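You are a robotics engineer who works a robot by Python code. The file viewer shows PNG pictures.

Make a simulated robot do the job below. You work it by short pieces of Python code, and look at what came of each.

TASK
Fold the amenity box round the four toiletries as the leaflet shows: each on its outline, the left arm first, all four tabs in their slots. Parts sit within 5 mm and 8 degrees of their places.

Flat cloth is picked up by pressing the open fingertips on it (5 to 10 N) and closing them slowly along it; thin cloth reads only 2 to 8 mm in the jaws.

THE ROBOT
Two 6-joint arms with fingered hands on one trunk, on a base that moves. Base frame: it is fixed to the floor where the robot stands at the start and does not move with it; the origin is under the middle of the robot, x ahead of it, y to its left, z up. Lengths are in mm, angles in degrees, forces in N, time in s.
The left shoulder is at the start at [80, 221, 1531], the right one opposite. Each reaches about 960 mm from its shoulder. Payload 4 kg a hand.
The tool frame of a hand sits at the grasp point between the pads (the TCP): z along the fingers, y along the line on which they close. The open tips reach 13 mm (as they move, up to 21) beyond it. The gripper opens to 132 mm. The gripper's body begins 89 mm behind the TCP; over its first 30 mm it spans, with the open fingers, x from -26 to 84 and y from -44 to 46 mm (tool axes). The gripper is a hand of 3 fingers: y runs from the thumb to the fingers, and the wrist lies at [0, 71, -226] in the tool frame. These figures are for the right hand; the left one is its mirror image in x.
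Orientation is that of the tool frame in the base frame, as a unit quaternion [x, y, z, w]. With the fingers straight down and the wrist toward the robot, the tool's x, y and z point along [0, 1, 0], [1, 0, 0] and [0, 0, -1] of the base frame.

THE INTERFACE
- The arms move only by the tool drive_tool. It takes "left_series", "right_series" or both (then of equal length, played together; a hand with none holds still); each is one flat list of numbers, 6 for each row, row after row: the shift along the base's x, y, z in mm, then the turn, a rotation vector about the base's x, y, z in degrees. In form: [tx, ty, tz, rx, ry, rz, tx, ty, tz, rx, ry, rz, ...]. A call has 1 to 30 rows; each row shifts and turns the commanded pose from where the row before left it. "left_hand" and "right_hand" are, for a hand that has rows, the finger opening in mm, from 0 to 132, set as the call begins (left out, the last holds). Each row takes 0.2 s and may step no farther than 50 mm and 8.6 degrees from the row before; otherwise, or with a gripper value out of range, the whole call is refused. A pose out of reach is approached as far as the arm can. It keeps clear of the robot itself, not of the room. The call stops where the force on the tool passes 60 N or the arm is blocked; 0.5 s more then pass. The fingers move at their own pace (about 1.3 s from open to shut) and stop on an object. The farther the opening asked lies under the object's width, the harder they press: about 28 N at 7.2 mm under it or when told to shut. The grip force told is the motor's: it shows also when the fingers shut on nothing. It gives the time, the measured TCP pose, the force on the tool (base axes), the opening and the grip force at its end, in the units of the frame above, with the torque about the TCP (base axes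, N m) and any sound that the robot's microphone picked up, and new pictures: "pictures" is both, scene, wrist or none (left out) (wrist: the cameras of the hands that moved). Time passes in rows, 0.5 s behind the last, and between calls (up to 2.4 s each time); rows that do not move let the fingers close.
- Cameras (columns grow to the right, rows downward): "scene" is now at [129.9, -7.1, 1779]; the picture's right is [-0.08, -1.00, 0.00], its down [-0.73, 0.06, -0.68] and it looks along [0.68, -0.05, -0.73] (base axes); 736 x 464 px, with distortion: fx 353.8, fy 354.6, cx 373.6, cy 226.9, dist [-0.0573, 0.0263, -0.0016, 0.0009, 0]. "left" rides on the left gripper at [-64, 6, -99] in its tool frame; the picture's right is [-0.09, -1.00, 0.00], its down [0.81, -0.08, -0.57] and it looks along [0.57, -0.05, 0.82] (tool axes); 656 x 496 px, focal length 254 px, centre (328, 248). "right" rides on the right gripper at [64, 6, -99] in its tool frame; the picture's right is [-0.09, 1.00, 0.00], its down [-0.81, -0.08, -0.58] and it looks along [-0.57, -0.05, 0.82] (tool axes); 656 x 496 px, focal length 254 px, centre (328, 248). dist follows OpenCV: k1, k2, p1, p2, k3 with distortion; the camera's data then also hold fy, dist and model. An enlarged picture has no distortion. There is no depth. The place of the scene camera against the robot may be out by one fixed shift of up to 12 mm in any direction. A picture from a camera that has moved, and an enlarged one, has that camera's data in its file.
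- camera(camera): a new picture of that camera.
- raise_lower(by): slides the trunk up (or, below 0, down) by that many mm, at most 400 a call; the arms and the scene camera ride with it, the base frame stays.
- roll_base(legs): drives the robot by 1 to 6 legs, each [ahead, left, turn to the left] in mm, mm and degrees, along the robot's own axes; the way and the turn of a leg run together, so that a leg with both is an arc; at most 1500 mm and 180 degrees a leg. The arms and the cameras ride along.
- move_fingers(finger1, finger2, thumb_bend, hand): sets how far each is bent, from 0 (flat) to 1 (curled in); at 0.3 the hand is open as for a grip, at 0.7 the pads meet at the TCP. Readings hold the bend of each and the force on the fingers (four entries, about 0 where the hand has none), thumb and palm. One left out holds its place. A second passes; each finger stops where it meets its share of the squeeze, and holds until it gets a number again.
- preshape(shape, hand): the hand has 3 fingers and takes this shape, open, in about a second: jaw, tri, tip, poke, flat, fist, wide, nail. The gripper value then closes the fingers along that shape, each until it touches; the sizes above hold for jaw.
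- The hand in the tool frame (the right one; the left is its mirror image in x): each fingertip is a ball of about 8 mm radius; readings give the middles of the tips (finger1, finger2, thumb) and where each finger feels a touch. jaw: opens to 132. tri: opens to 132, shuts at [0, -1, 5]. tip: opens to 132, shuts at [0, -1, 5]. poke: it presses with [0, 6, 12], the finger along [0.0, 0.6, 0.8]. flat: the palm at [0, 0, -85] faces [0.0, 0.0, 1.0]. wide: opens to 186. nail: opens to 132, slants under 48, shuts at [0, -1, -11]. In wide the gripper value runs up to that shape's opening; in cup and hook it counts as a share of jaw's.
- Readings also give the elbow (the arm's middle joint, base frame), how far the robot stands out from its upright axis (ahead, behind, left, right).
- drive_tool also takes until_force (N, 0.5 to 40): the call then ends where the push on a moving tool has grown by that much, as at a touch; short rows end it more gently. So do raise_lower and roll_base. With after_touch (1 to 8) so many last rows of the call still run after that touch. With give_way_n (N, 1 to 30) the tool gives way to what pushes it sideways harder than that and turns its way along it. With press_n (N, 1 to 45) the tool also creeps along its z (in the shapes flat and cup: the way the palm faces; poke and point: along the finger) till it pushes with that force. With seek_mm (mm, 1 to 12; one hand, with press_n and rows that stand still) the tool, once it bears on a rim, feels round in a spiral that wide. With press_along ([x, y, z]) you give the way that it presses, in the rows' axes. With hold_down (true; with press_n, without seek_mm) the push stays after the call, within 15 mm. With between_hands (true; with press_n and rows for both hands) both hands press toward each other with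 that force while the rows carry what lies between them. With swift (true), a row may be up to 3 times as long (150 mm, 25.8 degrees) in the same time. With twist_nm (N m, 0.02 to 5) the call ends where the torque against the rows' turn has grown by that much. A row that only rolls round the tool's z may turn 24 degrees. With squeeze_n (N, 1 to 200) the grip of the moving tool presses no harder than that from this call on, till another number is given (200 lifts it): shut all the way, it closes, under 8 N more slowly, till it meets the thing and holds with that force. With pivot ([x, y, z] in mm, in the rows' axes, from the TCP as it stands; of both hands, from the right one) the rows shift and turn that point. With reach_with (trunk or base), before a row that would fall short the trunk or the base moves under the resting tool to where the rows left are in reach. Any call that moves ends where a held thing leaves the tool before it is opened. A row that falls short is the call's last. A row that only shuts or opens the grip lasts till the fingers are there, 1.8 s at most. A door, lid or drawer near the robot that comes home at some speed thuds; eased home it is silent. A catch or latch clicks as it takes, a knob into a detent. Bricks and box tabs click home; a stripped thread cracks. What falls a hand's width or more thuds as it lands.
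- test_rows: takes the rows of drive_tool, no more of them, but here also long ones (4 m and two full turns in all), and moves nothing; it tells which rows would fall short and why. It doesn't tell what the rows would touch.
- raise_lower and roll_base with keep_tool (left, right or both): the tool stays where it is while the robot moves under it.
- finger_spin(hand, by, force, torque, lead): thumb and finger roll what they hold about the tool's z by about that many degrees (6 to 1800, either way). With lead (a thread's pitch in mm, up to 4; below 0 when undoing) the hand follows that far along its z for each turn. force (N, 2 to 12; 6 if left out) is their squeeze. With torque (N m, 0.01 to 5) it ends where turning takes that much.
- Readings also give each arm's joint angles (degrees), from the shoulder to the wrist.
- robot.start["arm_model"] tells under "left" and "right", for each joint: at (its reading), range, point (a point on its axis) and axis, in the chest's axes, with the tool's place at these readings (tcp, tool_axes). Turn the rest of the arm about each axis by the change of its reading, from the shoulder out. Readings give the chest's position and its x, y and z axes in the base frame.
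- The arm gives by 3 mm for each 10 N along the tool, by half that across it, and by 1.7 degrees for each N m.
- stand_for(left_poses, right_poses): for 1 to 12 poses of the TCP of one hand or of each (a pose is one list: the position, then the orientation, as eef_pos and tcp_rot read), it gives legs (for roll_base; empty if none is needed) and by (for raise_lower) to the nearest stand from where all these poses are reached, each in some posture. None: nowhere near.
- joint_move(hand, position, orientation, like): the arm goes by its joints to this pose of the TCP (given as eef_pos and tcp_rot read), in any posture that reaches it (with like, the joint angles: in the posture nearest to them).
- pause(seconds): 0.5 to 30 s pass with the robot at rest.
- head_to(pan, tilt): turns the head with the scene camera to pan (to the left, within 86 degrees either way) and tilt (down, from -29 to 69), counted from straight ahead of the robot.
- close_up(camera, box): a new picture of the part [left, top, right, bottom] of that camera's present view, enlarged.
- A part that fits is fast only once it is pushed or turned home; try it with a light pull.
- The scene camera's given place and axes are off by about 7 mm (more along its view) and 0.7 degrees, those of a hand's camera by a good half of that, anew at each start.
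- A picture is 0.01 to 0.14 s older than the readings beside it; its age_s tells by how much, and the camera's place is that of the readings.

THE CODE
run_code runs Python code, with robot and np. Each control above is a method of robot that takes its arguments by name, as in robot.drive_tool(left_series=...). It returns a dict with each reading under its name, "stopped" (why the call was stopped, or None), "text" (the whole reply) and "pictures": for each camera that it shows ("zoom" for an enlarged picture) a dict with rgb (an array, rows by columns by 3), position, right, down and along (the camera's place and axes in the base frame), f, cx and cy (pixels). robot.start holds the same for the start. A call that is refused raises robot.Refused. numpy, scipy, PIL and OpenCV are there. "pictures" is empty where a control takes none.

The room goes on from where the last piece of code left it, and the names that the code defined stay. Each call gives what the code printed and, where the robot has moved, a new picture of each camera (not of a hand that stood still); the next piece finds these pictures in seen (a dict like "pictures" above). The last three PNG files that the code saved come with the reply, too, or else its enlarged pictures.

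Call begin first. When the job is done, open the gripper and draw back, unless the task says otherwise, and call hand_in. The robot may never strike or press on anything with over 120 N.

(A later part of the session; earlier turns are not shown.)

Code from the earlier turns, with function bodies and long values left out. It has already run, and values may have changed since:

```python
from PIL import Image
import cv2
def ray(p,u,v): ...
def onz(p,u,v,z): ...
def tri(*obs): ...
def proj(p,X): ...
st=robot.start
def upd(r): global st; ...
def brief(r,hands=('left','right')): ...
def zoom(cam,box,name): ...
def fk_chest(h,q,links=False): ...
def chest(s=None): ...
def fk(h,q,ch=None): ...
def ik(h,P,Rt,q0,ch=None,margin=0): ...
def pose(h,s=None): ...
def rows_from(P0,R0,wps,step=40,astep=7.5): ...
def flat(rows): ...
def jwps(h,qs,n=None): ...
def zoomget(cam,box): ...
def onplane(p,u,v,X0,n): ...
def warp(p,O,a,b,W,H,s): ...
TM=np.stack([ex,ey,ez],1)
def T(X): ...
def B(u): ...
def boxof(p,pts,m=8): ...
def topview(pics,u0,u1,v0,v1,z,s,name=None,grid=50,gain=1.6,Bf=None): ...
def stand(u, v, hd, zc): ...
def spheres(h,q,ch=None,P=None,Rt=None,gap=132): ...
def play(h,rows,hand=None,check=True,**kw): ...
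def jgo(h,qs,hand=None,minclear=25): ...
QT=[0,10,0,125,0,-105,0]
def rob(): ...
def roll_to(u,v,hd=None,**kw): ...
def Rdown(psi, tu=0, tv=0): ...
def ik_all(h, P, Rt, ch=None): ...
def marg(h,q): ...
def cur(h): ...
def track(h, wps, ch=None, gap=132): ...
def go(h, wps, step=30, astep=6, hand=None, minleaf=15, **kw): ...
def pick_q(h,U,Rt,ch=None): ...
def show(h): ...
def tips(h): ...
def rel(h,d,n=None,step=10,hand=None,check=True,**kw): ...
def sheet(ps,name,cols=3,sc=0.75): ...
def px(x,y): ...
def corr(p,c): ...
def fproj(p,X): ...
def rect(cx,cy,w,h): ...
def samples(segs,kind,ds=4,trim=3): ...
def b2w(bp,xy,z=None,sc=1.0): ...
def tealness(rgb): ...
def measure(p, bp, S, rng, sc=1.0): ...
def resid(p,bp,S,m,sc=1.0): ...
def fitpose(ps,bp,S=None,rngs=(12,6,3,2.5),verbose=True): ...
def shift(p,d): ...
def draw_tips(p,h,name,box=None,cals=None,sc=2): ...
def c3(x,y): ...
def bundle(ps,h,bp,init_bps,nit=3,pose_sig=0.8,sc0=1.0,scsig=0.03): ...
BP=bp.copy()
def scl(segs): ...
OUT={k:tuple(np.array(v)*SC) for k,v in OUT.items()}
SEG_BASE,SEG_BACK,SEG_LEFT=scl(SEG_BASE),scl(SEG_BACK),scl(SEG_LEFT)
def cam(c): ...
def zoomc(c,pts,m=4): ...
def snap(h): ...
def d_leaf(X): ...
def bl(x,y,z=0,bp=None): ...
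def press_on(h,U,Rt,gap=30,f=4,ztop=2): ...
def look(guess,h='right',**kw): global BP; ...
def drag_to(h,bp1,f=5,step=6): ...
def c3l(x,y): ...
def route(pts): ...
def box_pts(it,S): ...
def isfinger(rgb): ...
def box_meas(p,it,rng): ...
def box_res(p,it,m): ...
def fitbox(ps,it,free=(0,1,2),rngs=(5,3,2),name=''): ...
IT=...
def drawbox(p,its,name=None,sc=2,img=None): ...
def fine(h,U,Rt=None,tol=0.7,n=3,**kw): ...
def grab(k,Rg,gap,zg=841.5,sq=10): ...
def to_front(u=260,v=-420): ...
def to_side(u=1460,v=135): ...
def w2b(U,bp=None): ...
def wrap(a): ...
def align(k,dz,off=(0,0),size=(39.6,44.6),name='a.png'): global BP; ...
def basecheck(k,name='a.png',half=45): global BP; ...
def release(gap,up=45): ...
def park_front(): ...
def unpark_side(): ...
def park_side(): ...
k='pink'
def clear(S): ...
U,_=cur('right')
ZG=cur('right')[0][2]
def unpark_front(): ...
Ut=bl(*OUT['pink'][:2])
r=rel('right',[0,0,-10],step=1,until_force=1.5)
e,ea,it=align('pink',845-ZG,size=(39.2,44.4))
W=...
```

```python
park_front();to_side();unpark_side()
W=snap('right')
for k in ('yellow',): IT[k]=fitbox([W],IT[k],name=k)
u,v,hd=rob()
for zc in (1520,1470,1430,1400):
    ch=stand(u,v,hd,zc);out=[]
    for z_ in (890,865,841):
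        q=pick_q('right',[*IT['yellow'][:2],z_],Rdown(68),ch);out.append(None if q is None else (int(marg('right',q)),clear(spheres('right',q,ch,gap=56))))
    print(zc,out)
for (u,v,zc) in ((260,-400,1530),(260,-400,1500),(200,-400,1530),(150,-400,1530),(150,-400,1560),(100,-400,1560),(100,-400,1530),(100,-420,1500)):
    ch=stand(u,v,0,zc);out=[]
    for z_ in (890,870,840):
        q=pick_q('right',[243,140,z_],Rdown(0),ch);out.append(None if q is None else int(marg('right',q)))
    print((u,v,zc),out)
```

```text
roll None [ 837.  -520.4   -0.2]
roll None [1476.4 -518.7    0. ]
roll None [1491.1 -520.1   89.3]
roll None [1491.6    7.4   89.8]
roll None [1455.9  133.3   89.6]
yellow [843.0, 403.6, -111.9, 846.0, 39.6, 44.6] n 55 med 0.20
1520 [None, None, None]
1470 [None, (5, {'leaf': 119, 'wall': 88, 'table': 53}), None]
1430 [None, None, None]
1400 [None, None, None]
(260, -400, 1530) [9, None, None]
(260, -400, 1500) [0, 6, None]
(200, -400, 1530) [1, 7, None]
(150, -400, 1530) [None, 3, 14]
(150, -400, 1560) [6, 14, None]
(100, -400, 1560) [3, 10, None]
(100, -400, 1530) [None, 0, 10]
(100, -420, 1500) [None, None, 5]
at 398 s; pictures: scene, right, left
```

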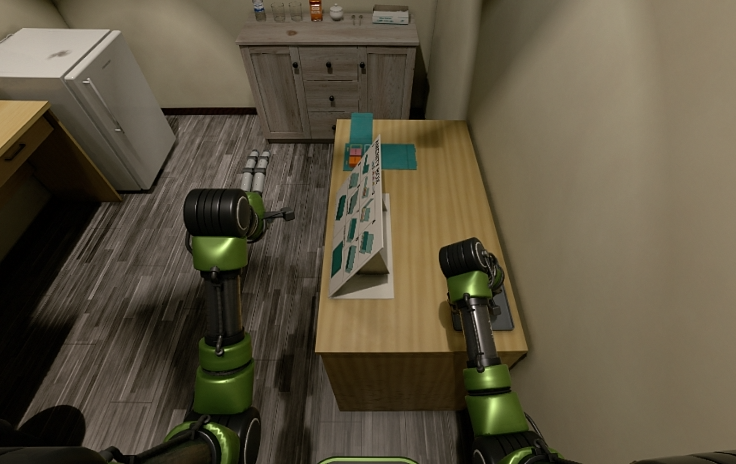

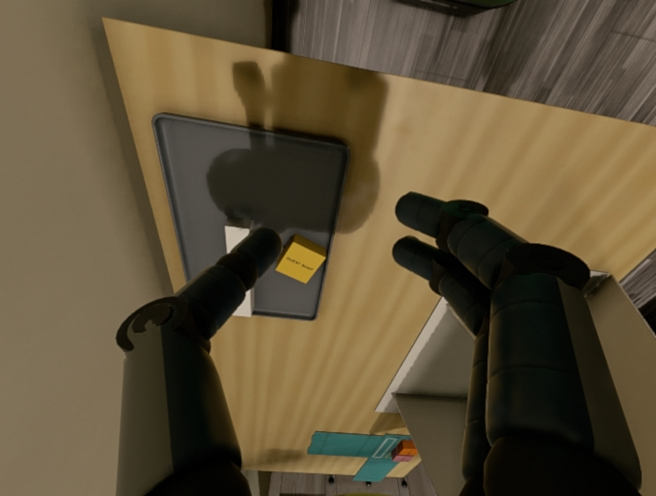

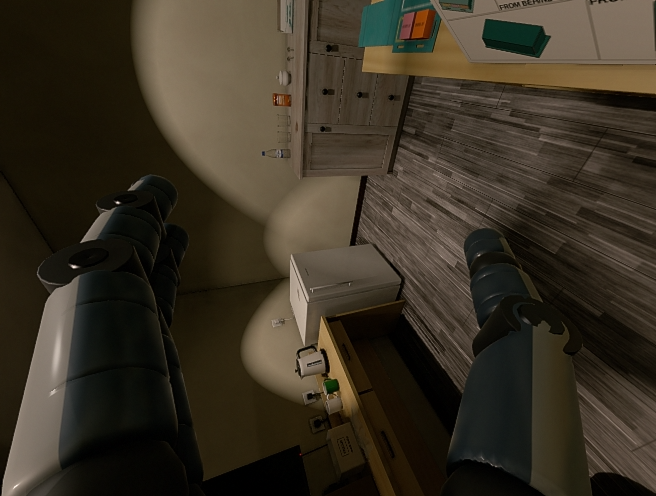

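```python
k='yellow';Rg=Rdown(IT[k][2])
go('right',[([900,400,920],Rdown(-140)),([*IT[k][:2],875],Rg)],hand=55);fine('right',[*IT[k][:2],872],Rg);show('right')
W=snap('right');IT[k]=fitbox([W],IT[k],name=k);drawbox(W,[IT[k]],'a.png',sc=1.5);print(tips('right'))
Rg=Rdown(IT[k][2])
if grab(k,Rg,54):
    ZG=cur('right')[0][2]
    rel('right',[0,0,45],step=8);show('right')
```

```text
right U [844.  405.1 870.9] z [0.004, 0.007, -1.0] y [0.927, -0.374, 0.001] F [ 0.9  1.2 -0.1] gap 54.2 grip 0.0 stop None q [2.0, 14.0, 0.0, 71.0, -17.0, -48.0, -154.0]
yellow [842.4, 405.9, -111.7, 846.0, 39.6, 44.6] n 55 med 0.17
[[880.5 404.  866. ]
 [872.2 381.7 864.9]
 [811.  419.8 867.1]]
right U [842.5 405.3 843.1] z [-0.0, -0.004, -1.0] y [0.931, -0.365, 0.001] F [ 0.1  0.4 -0.1] gap 54.2 grip 0.1 stop None q [2.0, 16.0, 0.0, 64.0, -17.0, -43.0, -152.0]
right U [842.6 405.3 839.5] z [0.006, 0.006, -1.0] y [0.927, -0.374, 0.003] F [ 0.6 -0.2  0.2] gap 40.5 grip 10.0 stop None q [2.0, 16.0, 0.0, 63.0, -19.0, -43.0, -151.0]
[4.4, 5.1, 0.1, 0.0, 9.5, 0.0] [[11.9, 21.6, 5.8], [-11.3, 22.1, 4.4], [-0.2, -22.8, 4.6]] [[11.8, 27.7, 5.0], [-11.7, 27.8, 4.8], [0.0, -29.2, 4.0]]
right U [843.3 407.8 883.2] z [0.006, 0.006, -1.0] y [0.927, -0.374, 0.003] F [ 0.2 -0.5 -0.6] gap 40.5 grip 9.8 stop None q [2.0, 14.0, 0.0, 74.0, -16.0, -51.0, -155.0]
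at 411 s; pictures: scene, right, a.png
```

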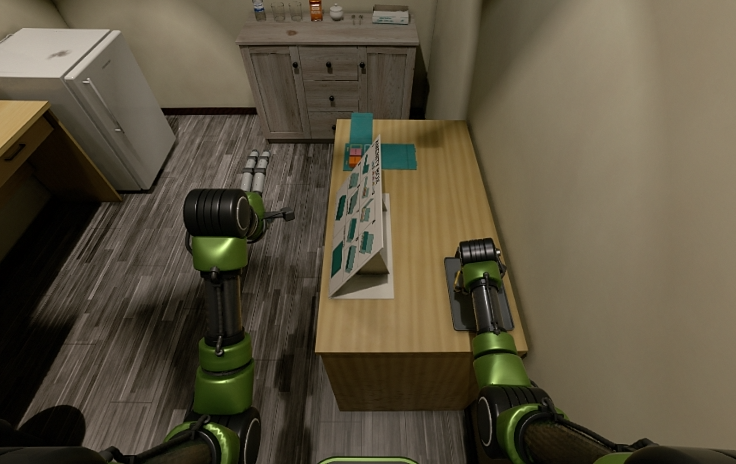

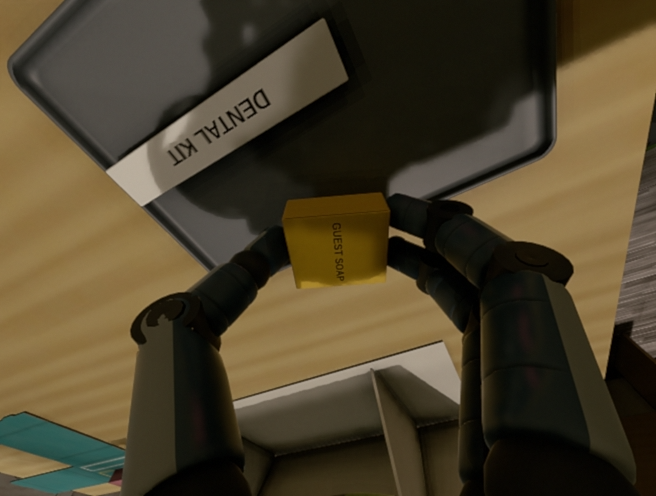

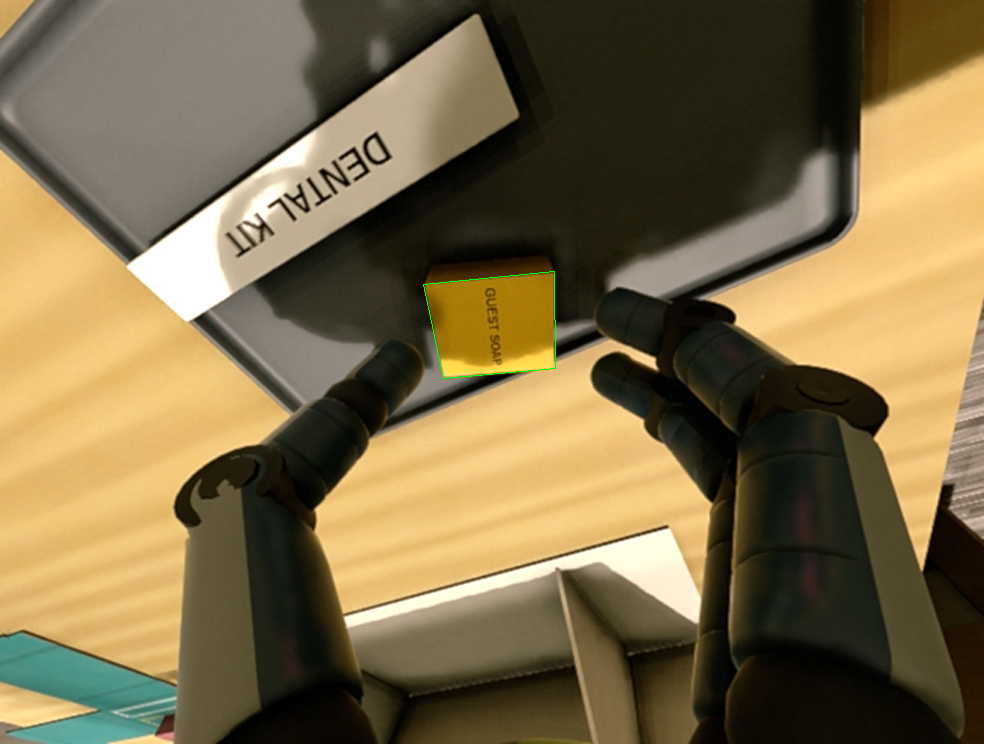

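```python
park_side();to_front(200,-425);z=look(BP,S=samples(SEG_BASE+SEG_BACK+SEG_LEFT,0))
Ut=bl(*OUT['yellow'][:2]);u,v,hd=rob();print(st['chest position'])
for zc in (1510,1520,1530,1540,1550):
    ch=stand(u,v,hd,zc);out=[]
    for z_ in (890,875,855,838):
        q=pick_q('right',[Ut[0],Ut[1],z_],Rdown(0),ch);out.append(None if q is None else (int(q[3]),int(q[5])))
    print(zc,out)
```

```text
roll None [1497.2 -522.7   90. ]
roll None [1491.  -523.3   -0.6]
roll None [ 886.2 -518.9   -0.3]
roll None [ 190.4 -494.1   -0.9]
roll None [ 199.8 -426.2   -1. ]
blank [165.82, 149.05, -0.04] n 250 med 0.16
[176.8, -184.2, 1516.2]
1510 [None, (47, -114), (40, -110), (32, -105)]
1520 [None, (44, -112), (36, -107), (26, -101)]
1530 [(46, -113), (40, -110), (31, -104), (12, -93)]
1540 [(42, -111), (36, -107), (23, -99), None]
1550 [(38, -108), (31, -104), None, None]
at 437 s; pictures: scene, right, left, 522_zoom.png
```

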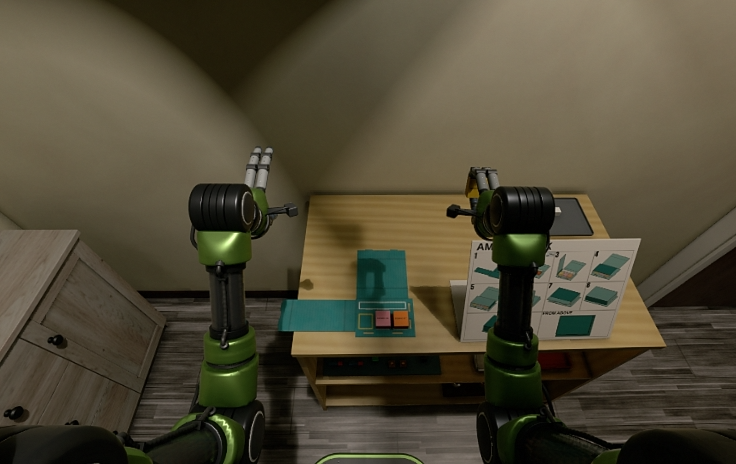

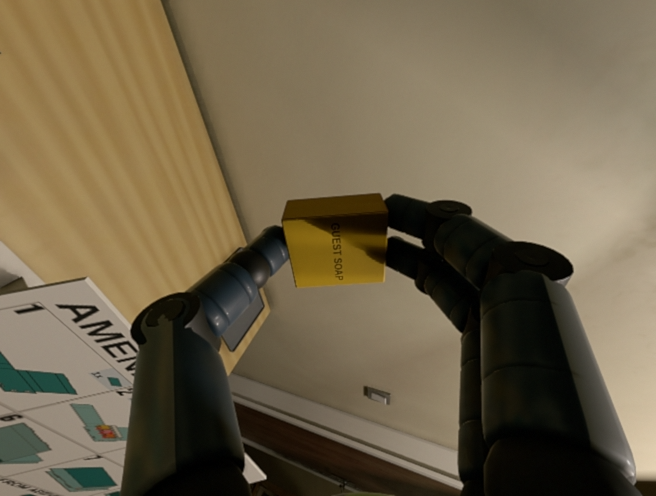

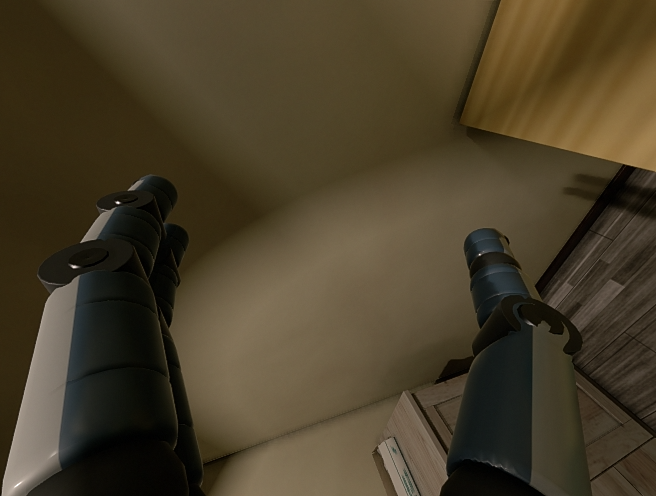

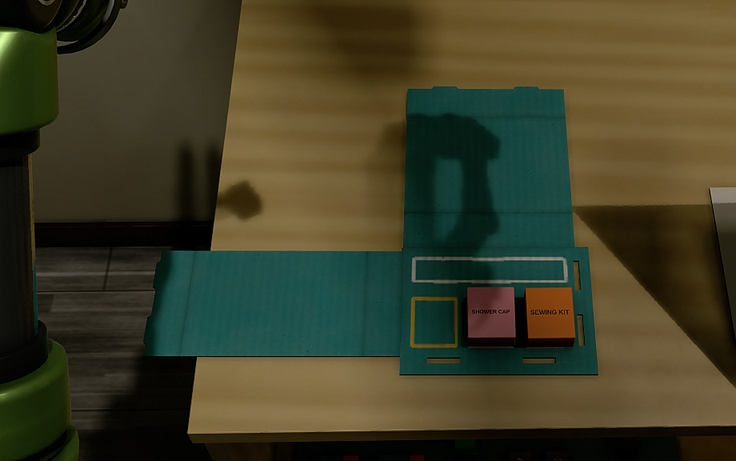

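```python
Ra=Rdown(0,-10,20)
q=pick_q('right',[170,110,930],Ra);print(q)
jgo('right',[[-22,12,0,112,0,-103,0],q])
go('right',[([Ut[0]-8,Ut[1]+5,885],Rdown(0,-4,8)),([Ut[0]-3,Ut[1],868],Rdown(0))]);fine('right',[Ut[0]-2,Ut[1],866],Rdown(0));show('right')
e,ea,it=align('yellow',845-ZG,size=(39.2,44.4))
```

```text
[ -26.1   18.7    0.    75.5   18.  -108.1   26.9]
right U [193.5  79.3 865.5] z [-0.001, 0.006, -1.0] y [0.002, 1.0, 0.006] F [-0.2  0.3 -1.4] gap 40.3 grip 10.3 stop None q [-26.0, 31.0, 0.0, 45.0, 17.0, -112.0, 26.0]
blank [167.11, 152.98, -0.35] n 165 med 0.40
yellow in hand [194.0, 79.1, 0.1, 871.7, 39.2, 44.4] n 41 med 0.29
offset [-1.9 -3.9] angle 0.4
at 445 s; pictures: scene, right, a.png
```

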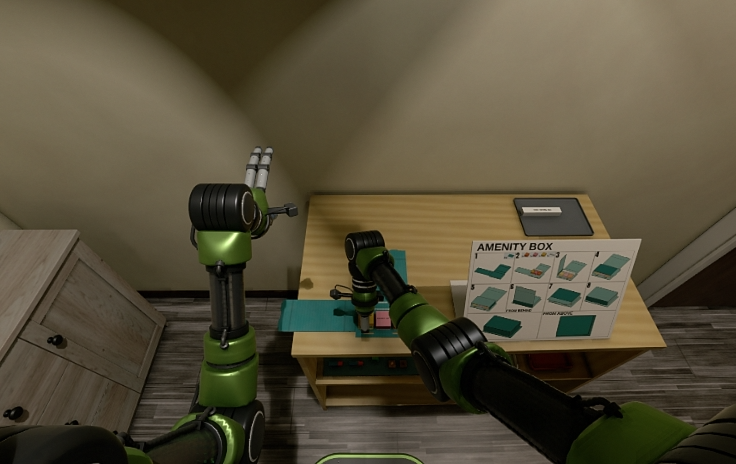

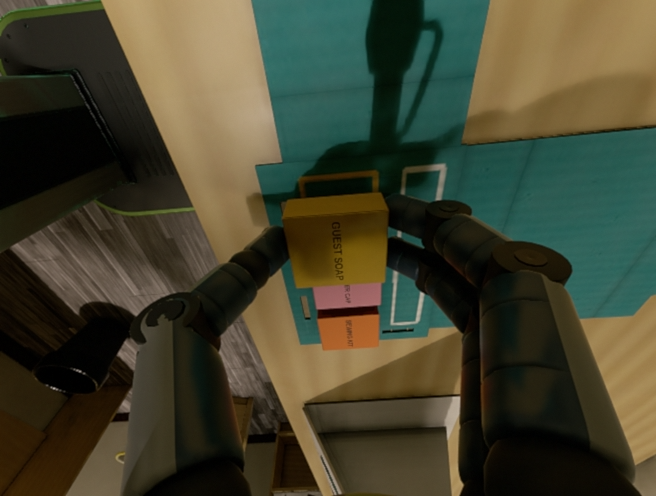

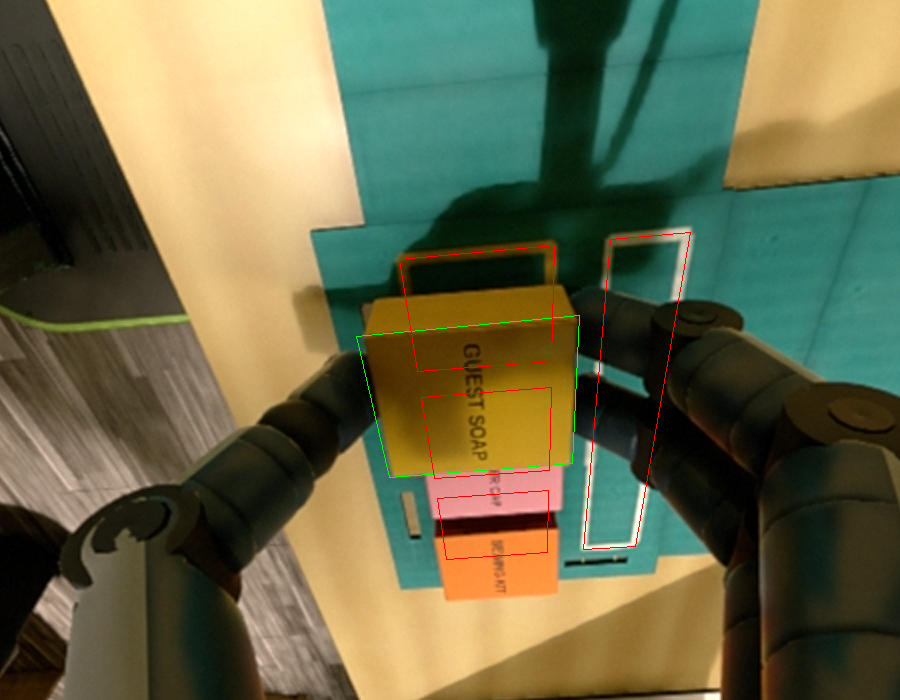

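```python
def align(k,dz,off=(0,0),size=(39.2,44.4),name='a.png',free=(0,1,2,3)):
    global BP
    W=snap('right');U,Rt=cur('right')
    BP=fitpose([W],BP,rngs=(6,4,2.5))
    psi=np.degrees(np.arctan2(-(TM.T@Rt)[0,1],(TM.T@Rt)[1,1]))
    it=fitbox([W],[U[0],U[1],psi,U[2]+dz,*size],name=k+' in hand',free=free)
    e=w2b(it[:2])-np.array(OUT[k][:2])-np.array(off);ea=wrap(it[2]-BP[2]);print('offset',e,'angle %.1f'%ea,'dz %.1f'%(it[3]-U[2]))
    img=drawbox(W,[it])
    for kk,v in OUT.items():
        pts=b2w(BP,[s[0] for s in rect(*v)]);cv2.polylines(img,[np.round((fproj(W,pts)+.5)*2-.5).astype(np.int32)],True,(255,0,0),1)
    Image.fromarray(img[100:800,200:1100]).save(name)
    return e,ea,it
e,ea,it=align('yellow',3.5)
rel('right',[-e[0]-0.5,-e[1],0]);r=rel('right',[0,0,-20],step=4,until_force=3);show('right')
e,ea,it=align('yellow',3.5)
if np.abs(e+[0.3,0]).max()>0.7: rel('right',[-e[0]-0.3,-e[1],0])
r=rel('right',[0,0,-10],step=1,until_force=1.5);show('right')
e,ea,it=align('yellow',3.5)
if np.abs(e).max()<1.8 and r['stopped']:
    release(54,up=28);W,z=basecheck('yellow')
    for kk in ('yellow','pink','orange'):
        it=fitbox([W],[*bl(*OUT[kk][:2])[:2],0,845,39.2,44.4],name=kk);print(w2b(it)-OUT[kk][:2])
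```

```text
blank [167.61, 154.09, -0.43] n 168 med 0.19
yellow in hand [195.8, 81.1, -0.5, 870.3, 39.2, 44.4] n 48 med 0.13
offset [-0.5 -3. ] angle -0.1 dz 4.8
right U [192.2  83.2 847.3] z [-0.001, 0.006, -1.0] y [0.002, 1.0, 0.006] F [ 1.  -0.7  0.4] gap 40.3 grip 10.2 stop None q [-26.0, 34.0, 0.0, 36.0, 16.0, -106.0, 24.0]
blank [168.07, 154.04, -0.26] n 151 med 0.28
yellow in hand [188.2, 84.2, -0.2, 850.4, 39.2, 44.4] n 40 med 0.09
offset [-8.8  0.1] angle 0.0 dz 3.1
STOP stopped in row 9 (right hand): the force on the tool changed by as much as was asked; the commanded pose now lies on the row's line, as far along as the tool got
right U [200.7  82.6 839.6] z [-0.003, 0.005, -1.0] y [0.004, 1.0, 0.005] F [-0.5  0.   0. ] gap 40.1 grip 9.6 stop stopped in row 9 (right hand): the force on the tool changed by as much as was asked; the commanded pose now lies on the row's line, as far along as the tool got q [-25.0, 34.0, 0.0, 34.0, 16.0, -105.0, 23.0]
blank [168.37, 152.86, -0.44] n 147 med 0.51
yellow in hand [204.2, 82.6, -0.6, 844.6, 39.2, 44.4] n 56 med 0.04
offset [ 7.1 -0.2] angle -0.1 dz 5.0
at 451 s; pictures: scene, right, a.png
```

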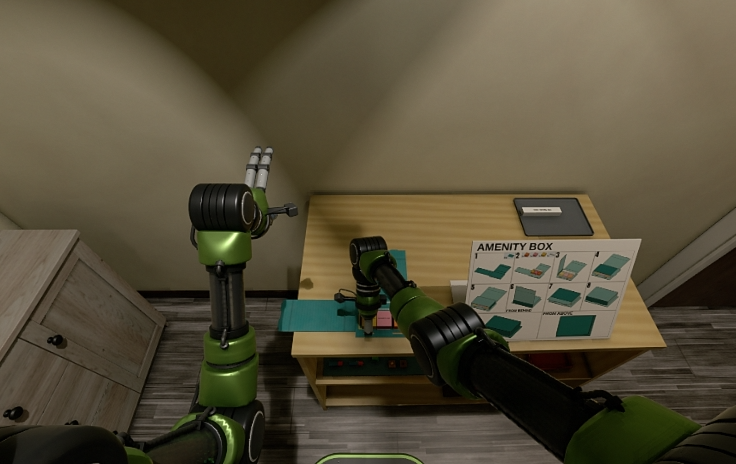

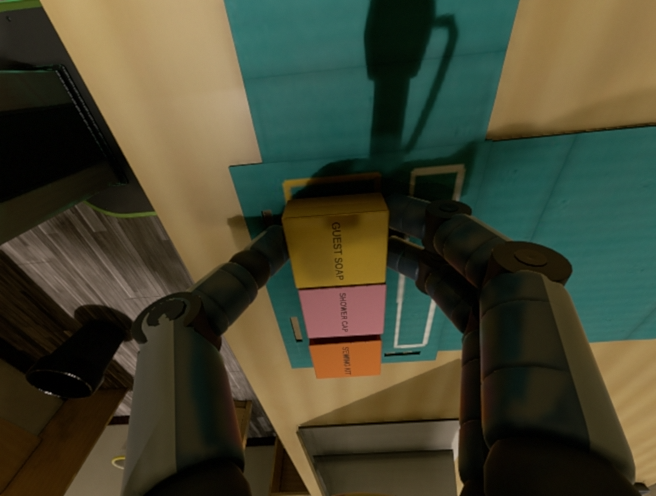

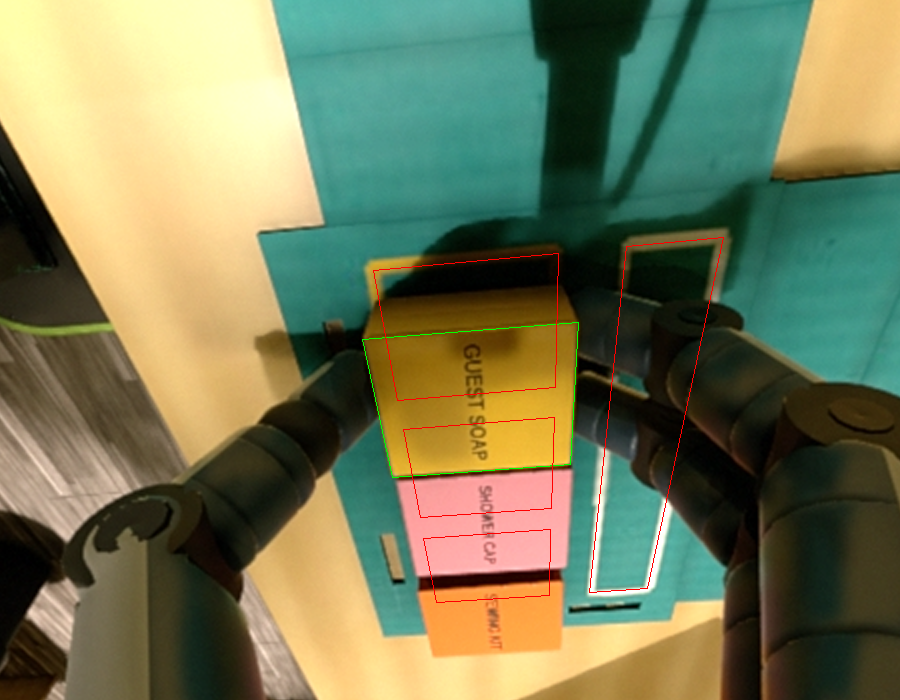

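```python
rel('right',[0,0,2.5]);rel('right',[-7.8,0.3,0],step=3)
r=rel('right',[0,0,-7],step=1,until_force=1.5);show('right')
W,z=basecheck('yellow')
U,_=cur('right')
for kk,g in (('yellow',[U[0]+3.5,U[1]]),('pink',bl(*OUT['pink'][:2])[:2]),('orange',bl(*OUT['orange'][:2])[:2])):
    it=fitbox([W],[*g,0,844.7,39.2,44.4],name=kk,rngs=(3,2));print(w2b(it)-OUT[kk][:2])
```

```text
STOP stopped in row 5 (right hand): the force on the tool changed by as much as was asked; the commanded pose now lies on the row's line, as far along as the tool got
right U [193.7  80.8 837.3] z [-0.003, 0.005, -1.0] y [0.006, 1.0, 0.005] F [-1.1 -0.4  1.3] gap 40.1 grip 10.4 stop stopped in row 5 (right hand): the force on the tool changed by as much as was asked; the commanded pose now lies on the row's line, as far along as the tool got q [-26.0, 35.0, 0.0, 33.0, 16.0, -104.0, 24.0]
blank [168.4, 153.58, -0.37] n 145 med 0.29
yellow [196.1, 81.9, -0.6, 844.7, 39.2, 44.4] n 45 med 0.18
[-1.  -1.6]
pink [243.6, 83.8, -0.5, 844.7, 39.2, 44.4] n 55 med 0.22
[-1.7  0.5]
orange [293.6, 82.8, 0.5, 844.7, 39.2, 44.4] n 28 med 0.24
[ 0.2 -0.1]
at 455 s; pictures: scene, right, a.png, b.png
```

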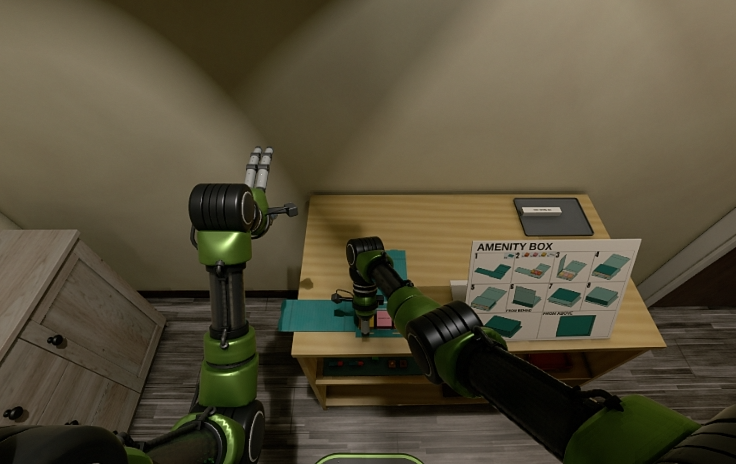

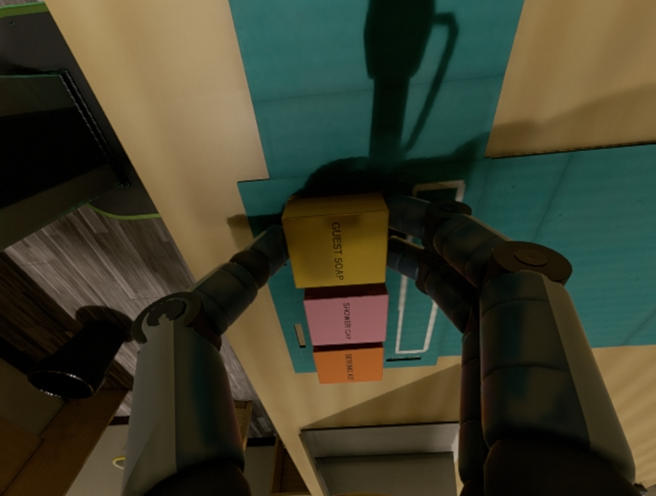

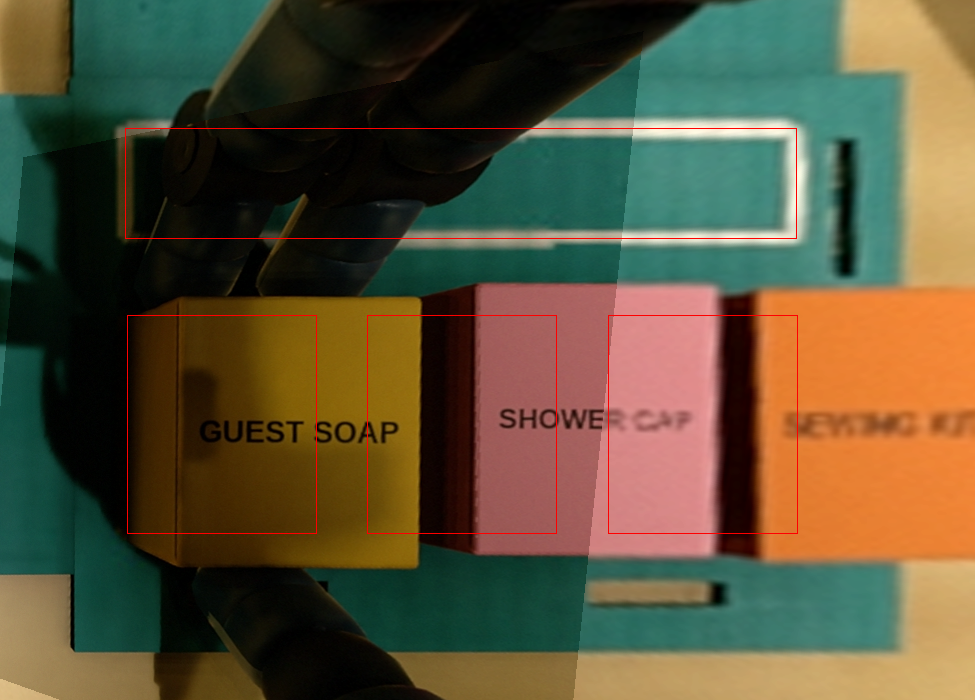

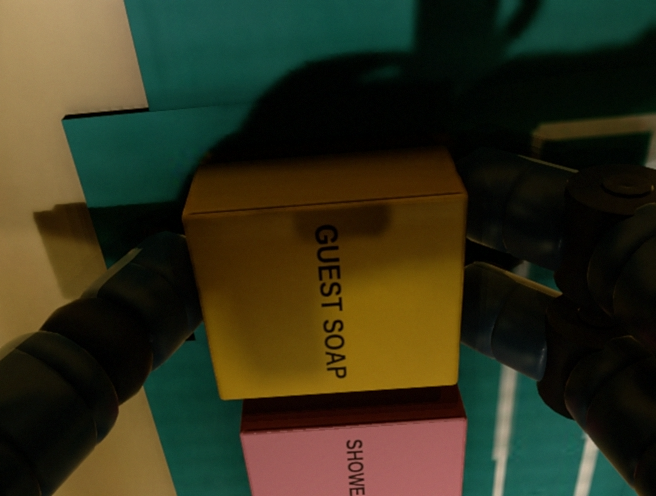

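```python
rel('right',[0,0,2.5]);rel('right',[0.3,1.6,0])
r=rel('right',[0,0,-7],step=1,until_force=1.5);show('right')
release(54,up=28)
go('right',[([185,90,885],Rdown(0,-4,8)),([170,110,930],Ra)],hand=80)
jgo('right',[[-22,12,0,112,0,-103,0],QT])
SEDGE=samples(SEG_BASE+SEG_BACK+SEG_LEFT,0)
def check_items(ks,S=None,name='a.png',guess={}):
    global BP
    z=zoomc('scene',b2w(BP,[[-20,-125,0],[175,-125,0],[175,40,25],[-20,40,25]]),3)
    BP=fitpose([z],BP,S=SEDGE if S is None else S,rngs=(6,4,2.5));its=[]
    for kk in ks:
        sz=(133.5,23.5) if kk=='white' else (39.2,44.4)
        it=fitbox([z],[*bl(*(np.array(OUT[kk][:2])+guess.get(kk,(0,0))))[:2],BP[2],845,*sz],name=kk,rngs=(4,3,2));print('   ->',w2b(it)-OUT[kk][:2],'%.1f deg'%wrap(it[2]-BP[2]));its.append(it)
    drawbox(z,its,name,sc=1.6);return z,its
z,its=check_items(['yellow','pink','orange'])
```

```text
STOP stopped in row 5 (right hand): the force on the tool changed by as much as was asked; the commanded pose now lies on the row's line, as far along as the tool got
right U [194.4  85.3 838.9] z [0.001, 0.007, -1.0] y [0.002, 1.0, 0.007] F [-0.8 -0.2  1. ] gap 39.7 grip 10.2 stop stopped in row 5 (right hand): the force on the tool changed by as much as was asked; the commanded pose now lies on the row's line, as far along as the tool got q [-25.0, 36.0, 0.0, 31.0, 16.0, -103.0, 23.0]
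F [0.11, 0.22, 0.6]
right U [192.8  85.1 868. ] z [-0.001, 0.006, -1.0] y [0.002, 1.0, 0.006] F [-0.7 -0.3  0.6] gap 53.4 grip 0.0 stop None q [-26.0, 32.0, 0.0, 44.0, 17.0, -112.0, 26.0]
blank [166.22, 149.45, -0.07] n 136 med 0.12
yellow [196.8, 80.5, -0.2, 845.0, 39.2, 44.4] n 55 med 0.23
   -> [1.5 0.9] -0.2 deg
pink [245.1, 78.7, -0.5, 845.0, 39.2, 44.4] n 55 med 0.38
   -> [ 1.6 -0.9] -0.5 deg
orange [292.0, 77.9, 0.6, 845.0, 39.2, 44.4] n 55 med 0.21
   -> [ 0.4 -1.5] 0.6 deg
at 467 s; pictures: scene, right, a.png
```

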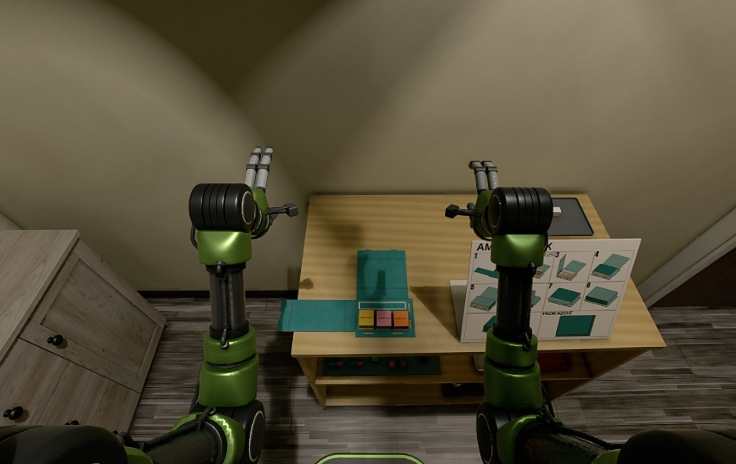

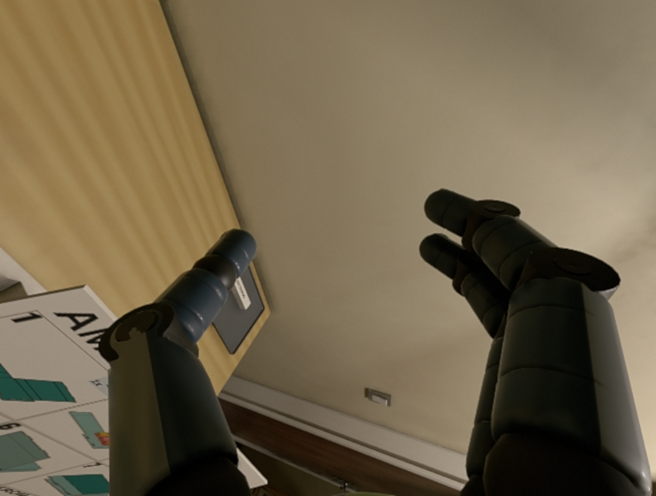

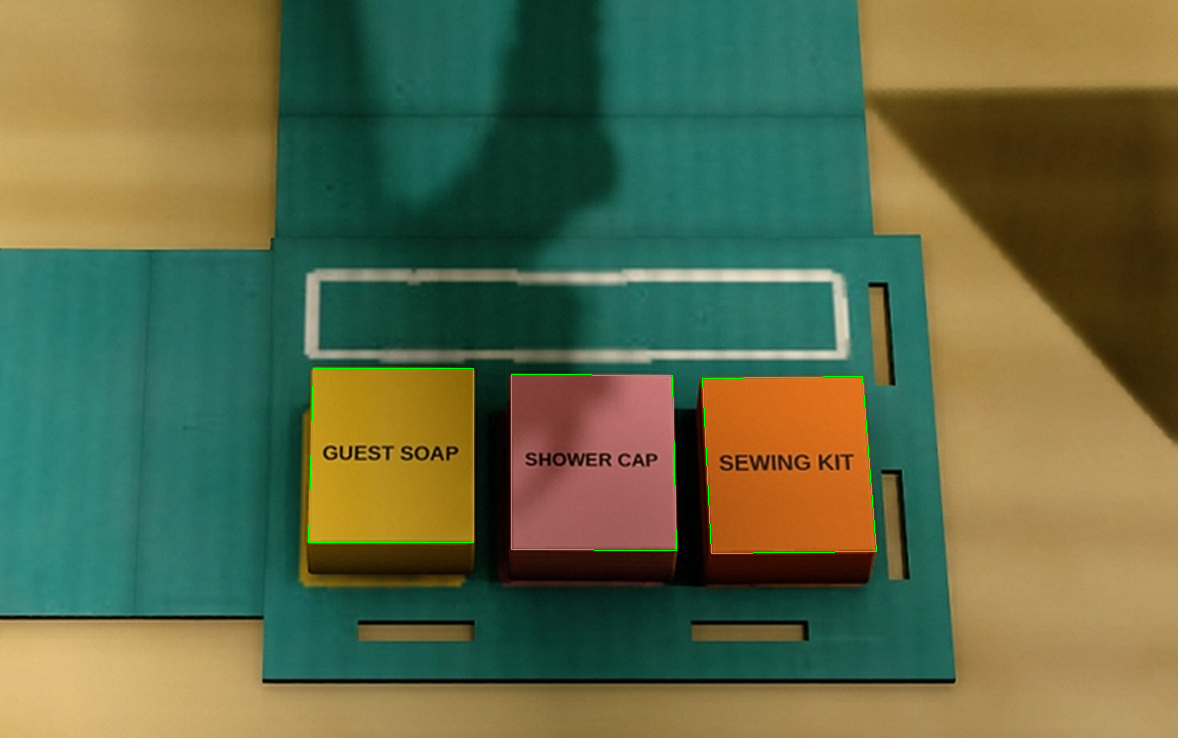

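```python
to_side();unpark_side()
k='white';Rg=Rdown(IT[k][2])
go('right',[([880,440,920],Rdown(180)),([*IT[k][:2],880],Rg)],hand=60);show('right')
W=snap('right');IT[k]=fitbox([W],IT[k],name=k);drawbox(W,[IT[k]],'a.png',sc=1.5)
Rg=Rdown(IT[k][2])
if grab(k,Rg,38,zg=842.5,sq=12):
    ZG=cur('right')[0][2]
    rel('right',[0,0,45],step=8);show('right')
```

```text
roll None [ 853.6 -524.7   -0.9]
roll None [1500.7 -516.6   -0.6]
roll None [1490.8 -517.9   90.1]
roll None [1484.6    7.4   91.2]
roll None [1460.9  140.3   90.1]
right U [813.5 466.3 876. ] z [-0.0, -0.004, -1.0] y [0.007, -1.0, 0.004] F [ 0.3  0.9 -0.1] gap 59.6 grip 0.0 stop None q [4.0, 35.0, 0.0, 40.0, -41.0, -76.0, -83.0]
white [811.9, 471.0, 180.5, 846.0, 133.7, 23.9] n 55 med 0.11
right U [811.9 471.3 844.5] z [-0.005, -0.003, -1.0] y [0.014, -1.0, 0.003] F [ 0.9  0.5 -0.4] gap 37.3 grip 0.2 stop None q [4.0, 48.0, 0.0, 9.0, -46.0, -61.0, -70.0]
NOT IN REACH: right hand would fall short: row 1 (row 1: the arm is stretched; short by 4.0 mm and 1.0 degrees; the last pose is in reach with the trunk moved by -100.0 mm; with reach_with the robot looks for a place from which the rows are in reach)
right fingertips at the last pose, as now bent (base frame): [[1247.0, -148.0, 835.0], [1232.0, -129.0, 836.0], [1283.0, -105.0, 837.0]]
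Traceback (most recent call last):
  File "code65", line 7, in <module>
    if grab(k,Rg,38,zg=842.5,sq=12):
       ~~~~^^^^^^^^^^^^^^^^^^^^^^^^
  File "code47", line 9, in grab
    fine('right',[*IT[k][:2],zg],Rg,n=1)
    ~~~~^^^^^^^^^^^^^^^^^^^^^^^^^^^^^^^^
  File "code45", line 11, in fine
    P0,R0=pose(h);play(h,rows_from(P0,R0,[(B(U),R0 if Rt is None else Rt)],10,3),**kw)
                  ~~~~^^^^^^^^^^^^^^^^^^^^^^^^^^^^^^^^^^^^^^^^^^^^^^^^^^^^^^^^^^^^^^^^
  File "code14", line 9, in play
    print('NOT IN REACH:',t['text']);raise RuntimeError('reach')
                                     ^^^^^^^^^^^^^^^^^^^^^^^^^^^
RuntimeError: reach
at 499 s; pictures: scene, right, left, a.png
```

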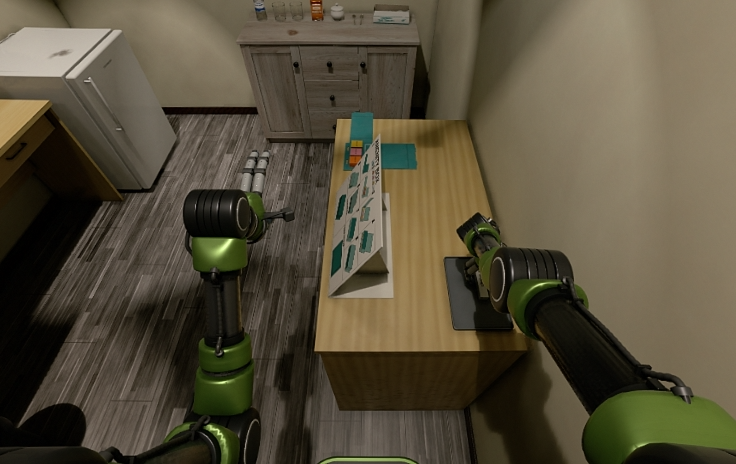

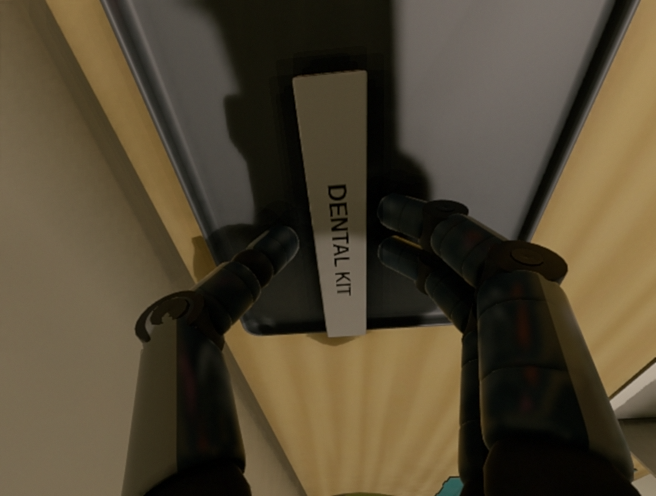

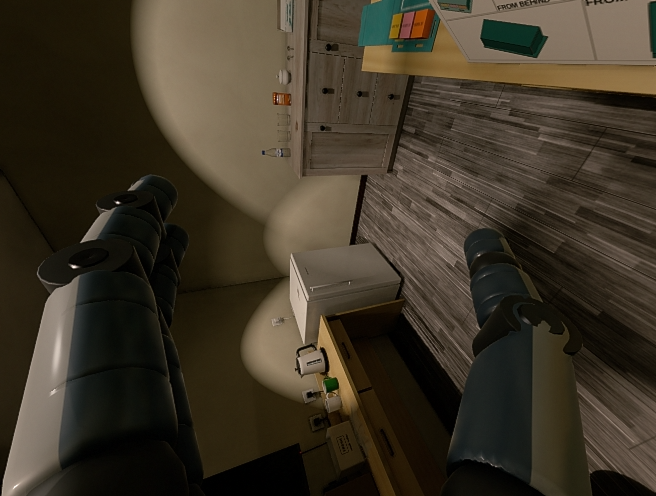

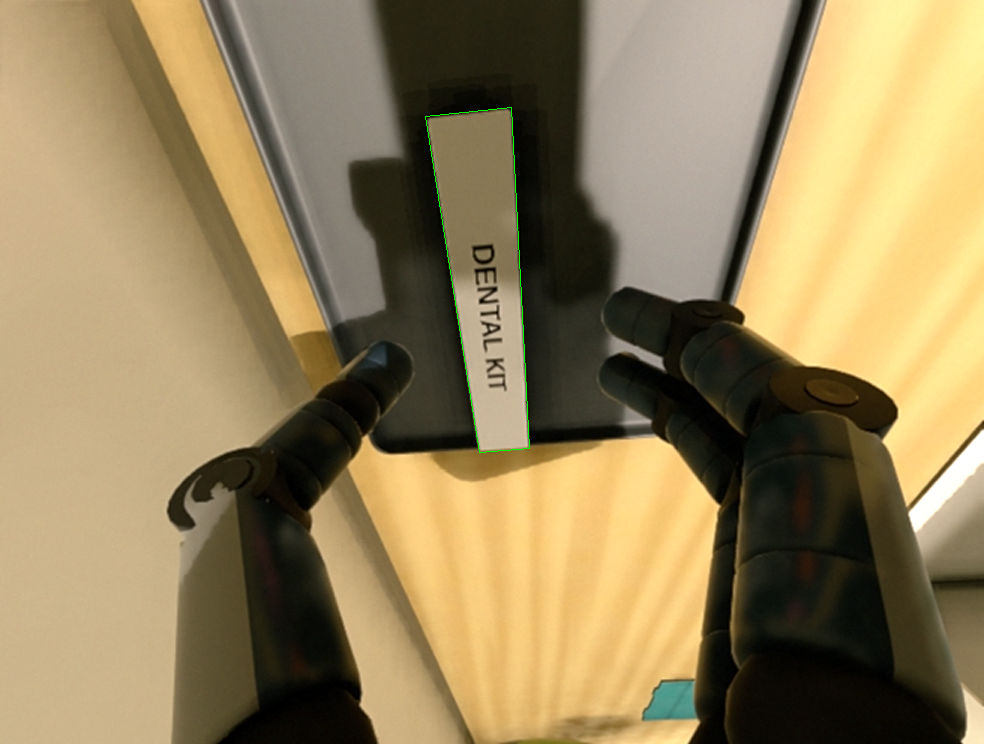

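```python
rel('right',[0,0,55],step=8,check=False);upd(robot.raise_lower(by=-35));show('right')
if grab(k,Rg,38,zg=842.5,sq=12):
    ZG=cur('right')[0][2]
    W=snap('right');it=fitbox([W],IT[k],name=k,free=(0,1,2,3));print(cur('right')[0])
    rel('right',[0,0,45],step=8);show('right')
```

```text
right U [812.4 471.7 863. ] z [-0.005, -0.003, -1.0] y [0.014, -1.0, 0.003] F [-0.5  0.  -0.5] gap 37.3 grip 0.1 stop None q [4.0, 33.0, 0.0, 46.0, -41.0, -78.0, -87.0]
right U [809.9 470.6 842.3] z [-0.0, -0.004, -1.0] y [0.005, -1.0, 0.004] F [ 0.1 -0.3 -0.7] gap 37.3 grip 0.1 stop None q [4.0, 36.0, 0.0, 38.0, -41.0, -75.0, -83.0]
right U [812.2 470.7 841.3] z [0.001, 0.003, -1.0] y [0.005, -1.0, -0.003] F [ 0.4 -0.2  0. ] gap 20.1 grip 12.7 stop None q [4.0, 36.0, 0.0, 38.0, -42.0, -75.0, -82.0]
[6.5, 5.5, 0.0, 0.0, 11.8, 0.1] [[12.2, 11.3, 5.2], [-11.6, 11.4, 5.7], [0.7, -12.2, 3.8]] [[12.8, 16.9, 5.7], [-12.2, 18.0, 4.5], [-0.1, -18.0, 3.6]]
white [810.7, 470.4, 180.8, 846.6, 133.7, 23.9] n 56 med 0.05
[812.2 470.7 841.3]
right U [812.5 471.  886.8] z [0.001, 0.003, -1.0] y [0.005, -1.0, -0.003] F [-0.   0.8 -0.3] gap 20.2 grip 11.9 stop None q [4.0, 32.0, 0.0, 53.0, -40.0, -83.0, -90.0]
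at 512 s; pictures: scene, right, left
```

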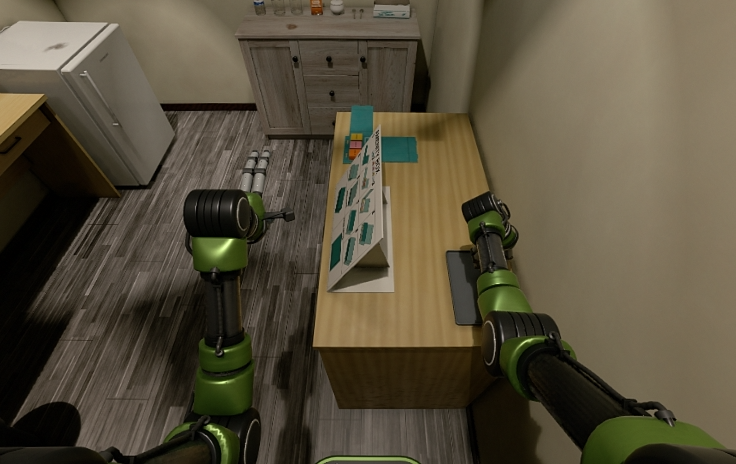

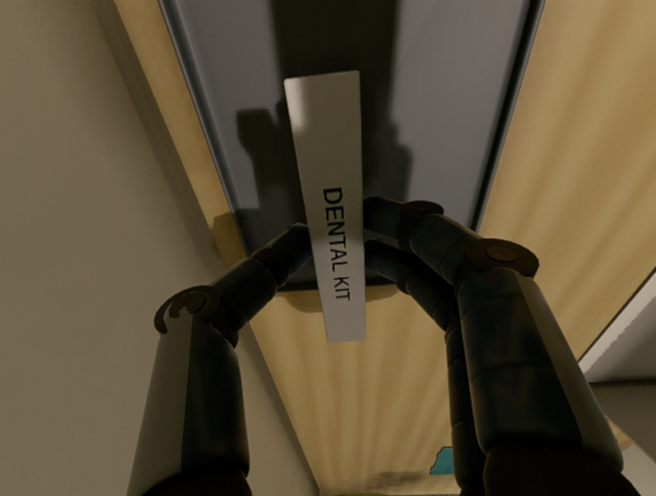

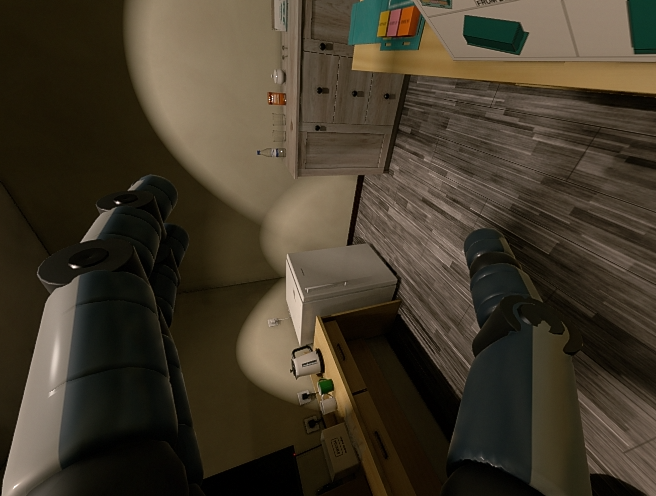

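```python
upd(robot.raise_lower(by=45))
park_side();to_front(160,-400);z=look(BP,S=SEDGE)
Ut=bl(OUT['white'][0],OUT['white'][1]+21);u,v,hd=rob();print(st['chest position'],Ut)
for zc in (1500,1510,1520,1530,1540,1550):
    ch=stand(u,v,hd,zc);out=[]
    for z_ in (890,875,855,838):
        q=pick_q('right',[Ut[0],Ut[1],z_],Rdown(0),ch);out.append(None if q is None else (int(q[3]),int(q[5])))
    print(zc,out)
```

```text
roll None [1489.1 -527.8   90.1]
roll None [1489.7 -514.6   -1.9]
roll None [ 929.4 -519.5    0. ]
roll None [ 167.3 -500.3    0.6]
roll None [ 154.6 -399.9    0.3]
blank [166.47, 149.73, -0.06] n 257 med 0.13
[170.3, -133.7, 1525.7] [243.6 149.1 820.2]
1500 [None, None, (41, -113), (34, -108)]
1510 [None, None, (37, -111), (28, -105)]
1520 [None, (41, -113), (32, -107), (18, -99)]
1530 [(43, -114), (37, -111), (26, -103), None]
1540 [(39, -112), (32, -107), (12, -95), None]
1550 [(35, -109), (26, -103), None, None]
at 540 s; pictures: scene, right, left, 638_zoom.png
```

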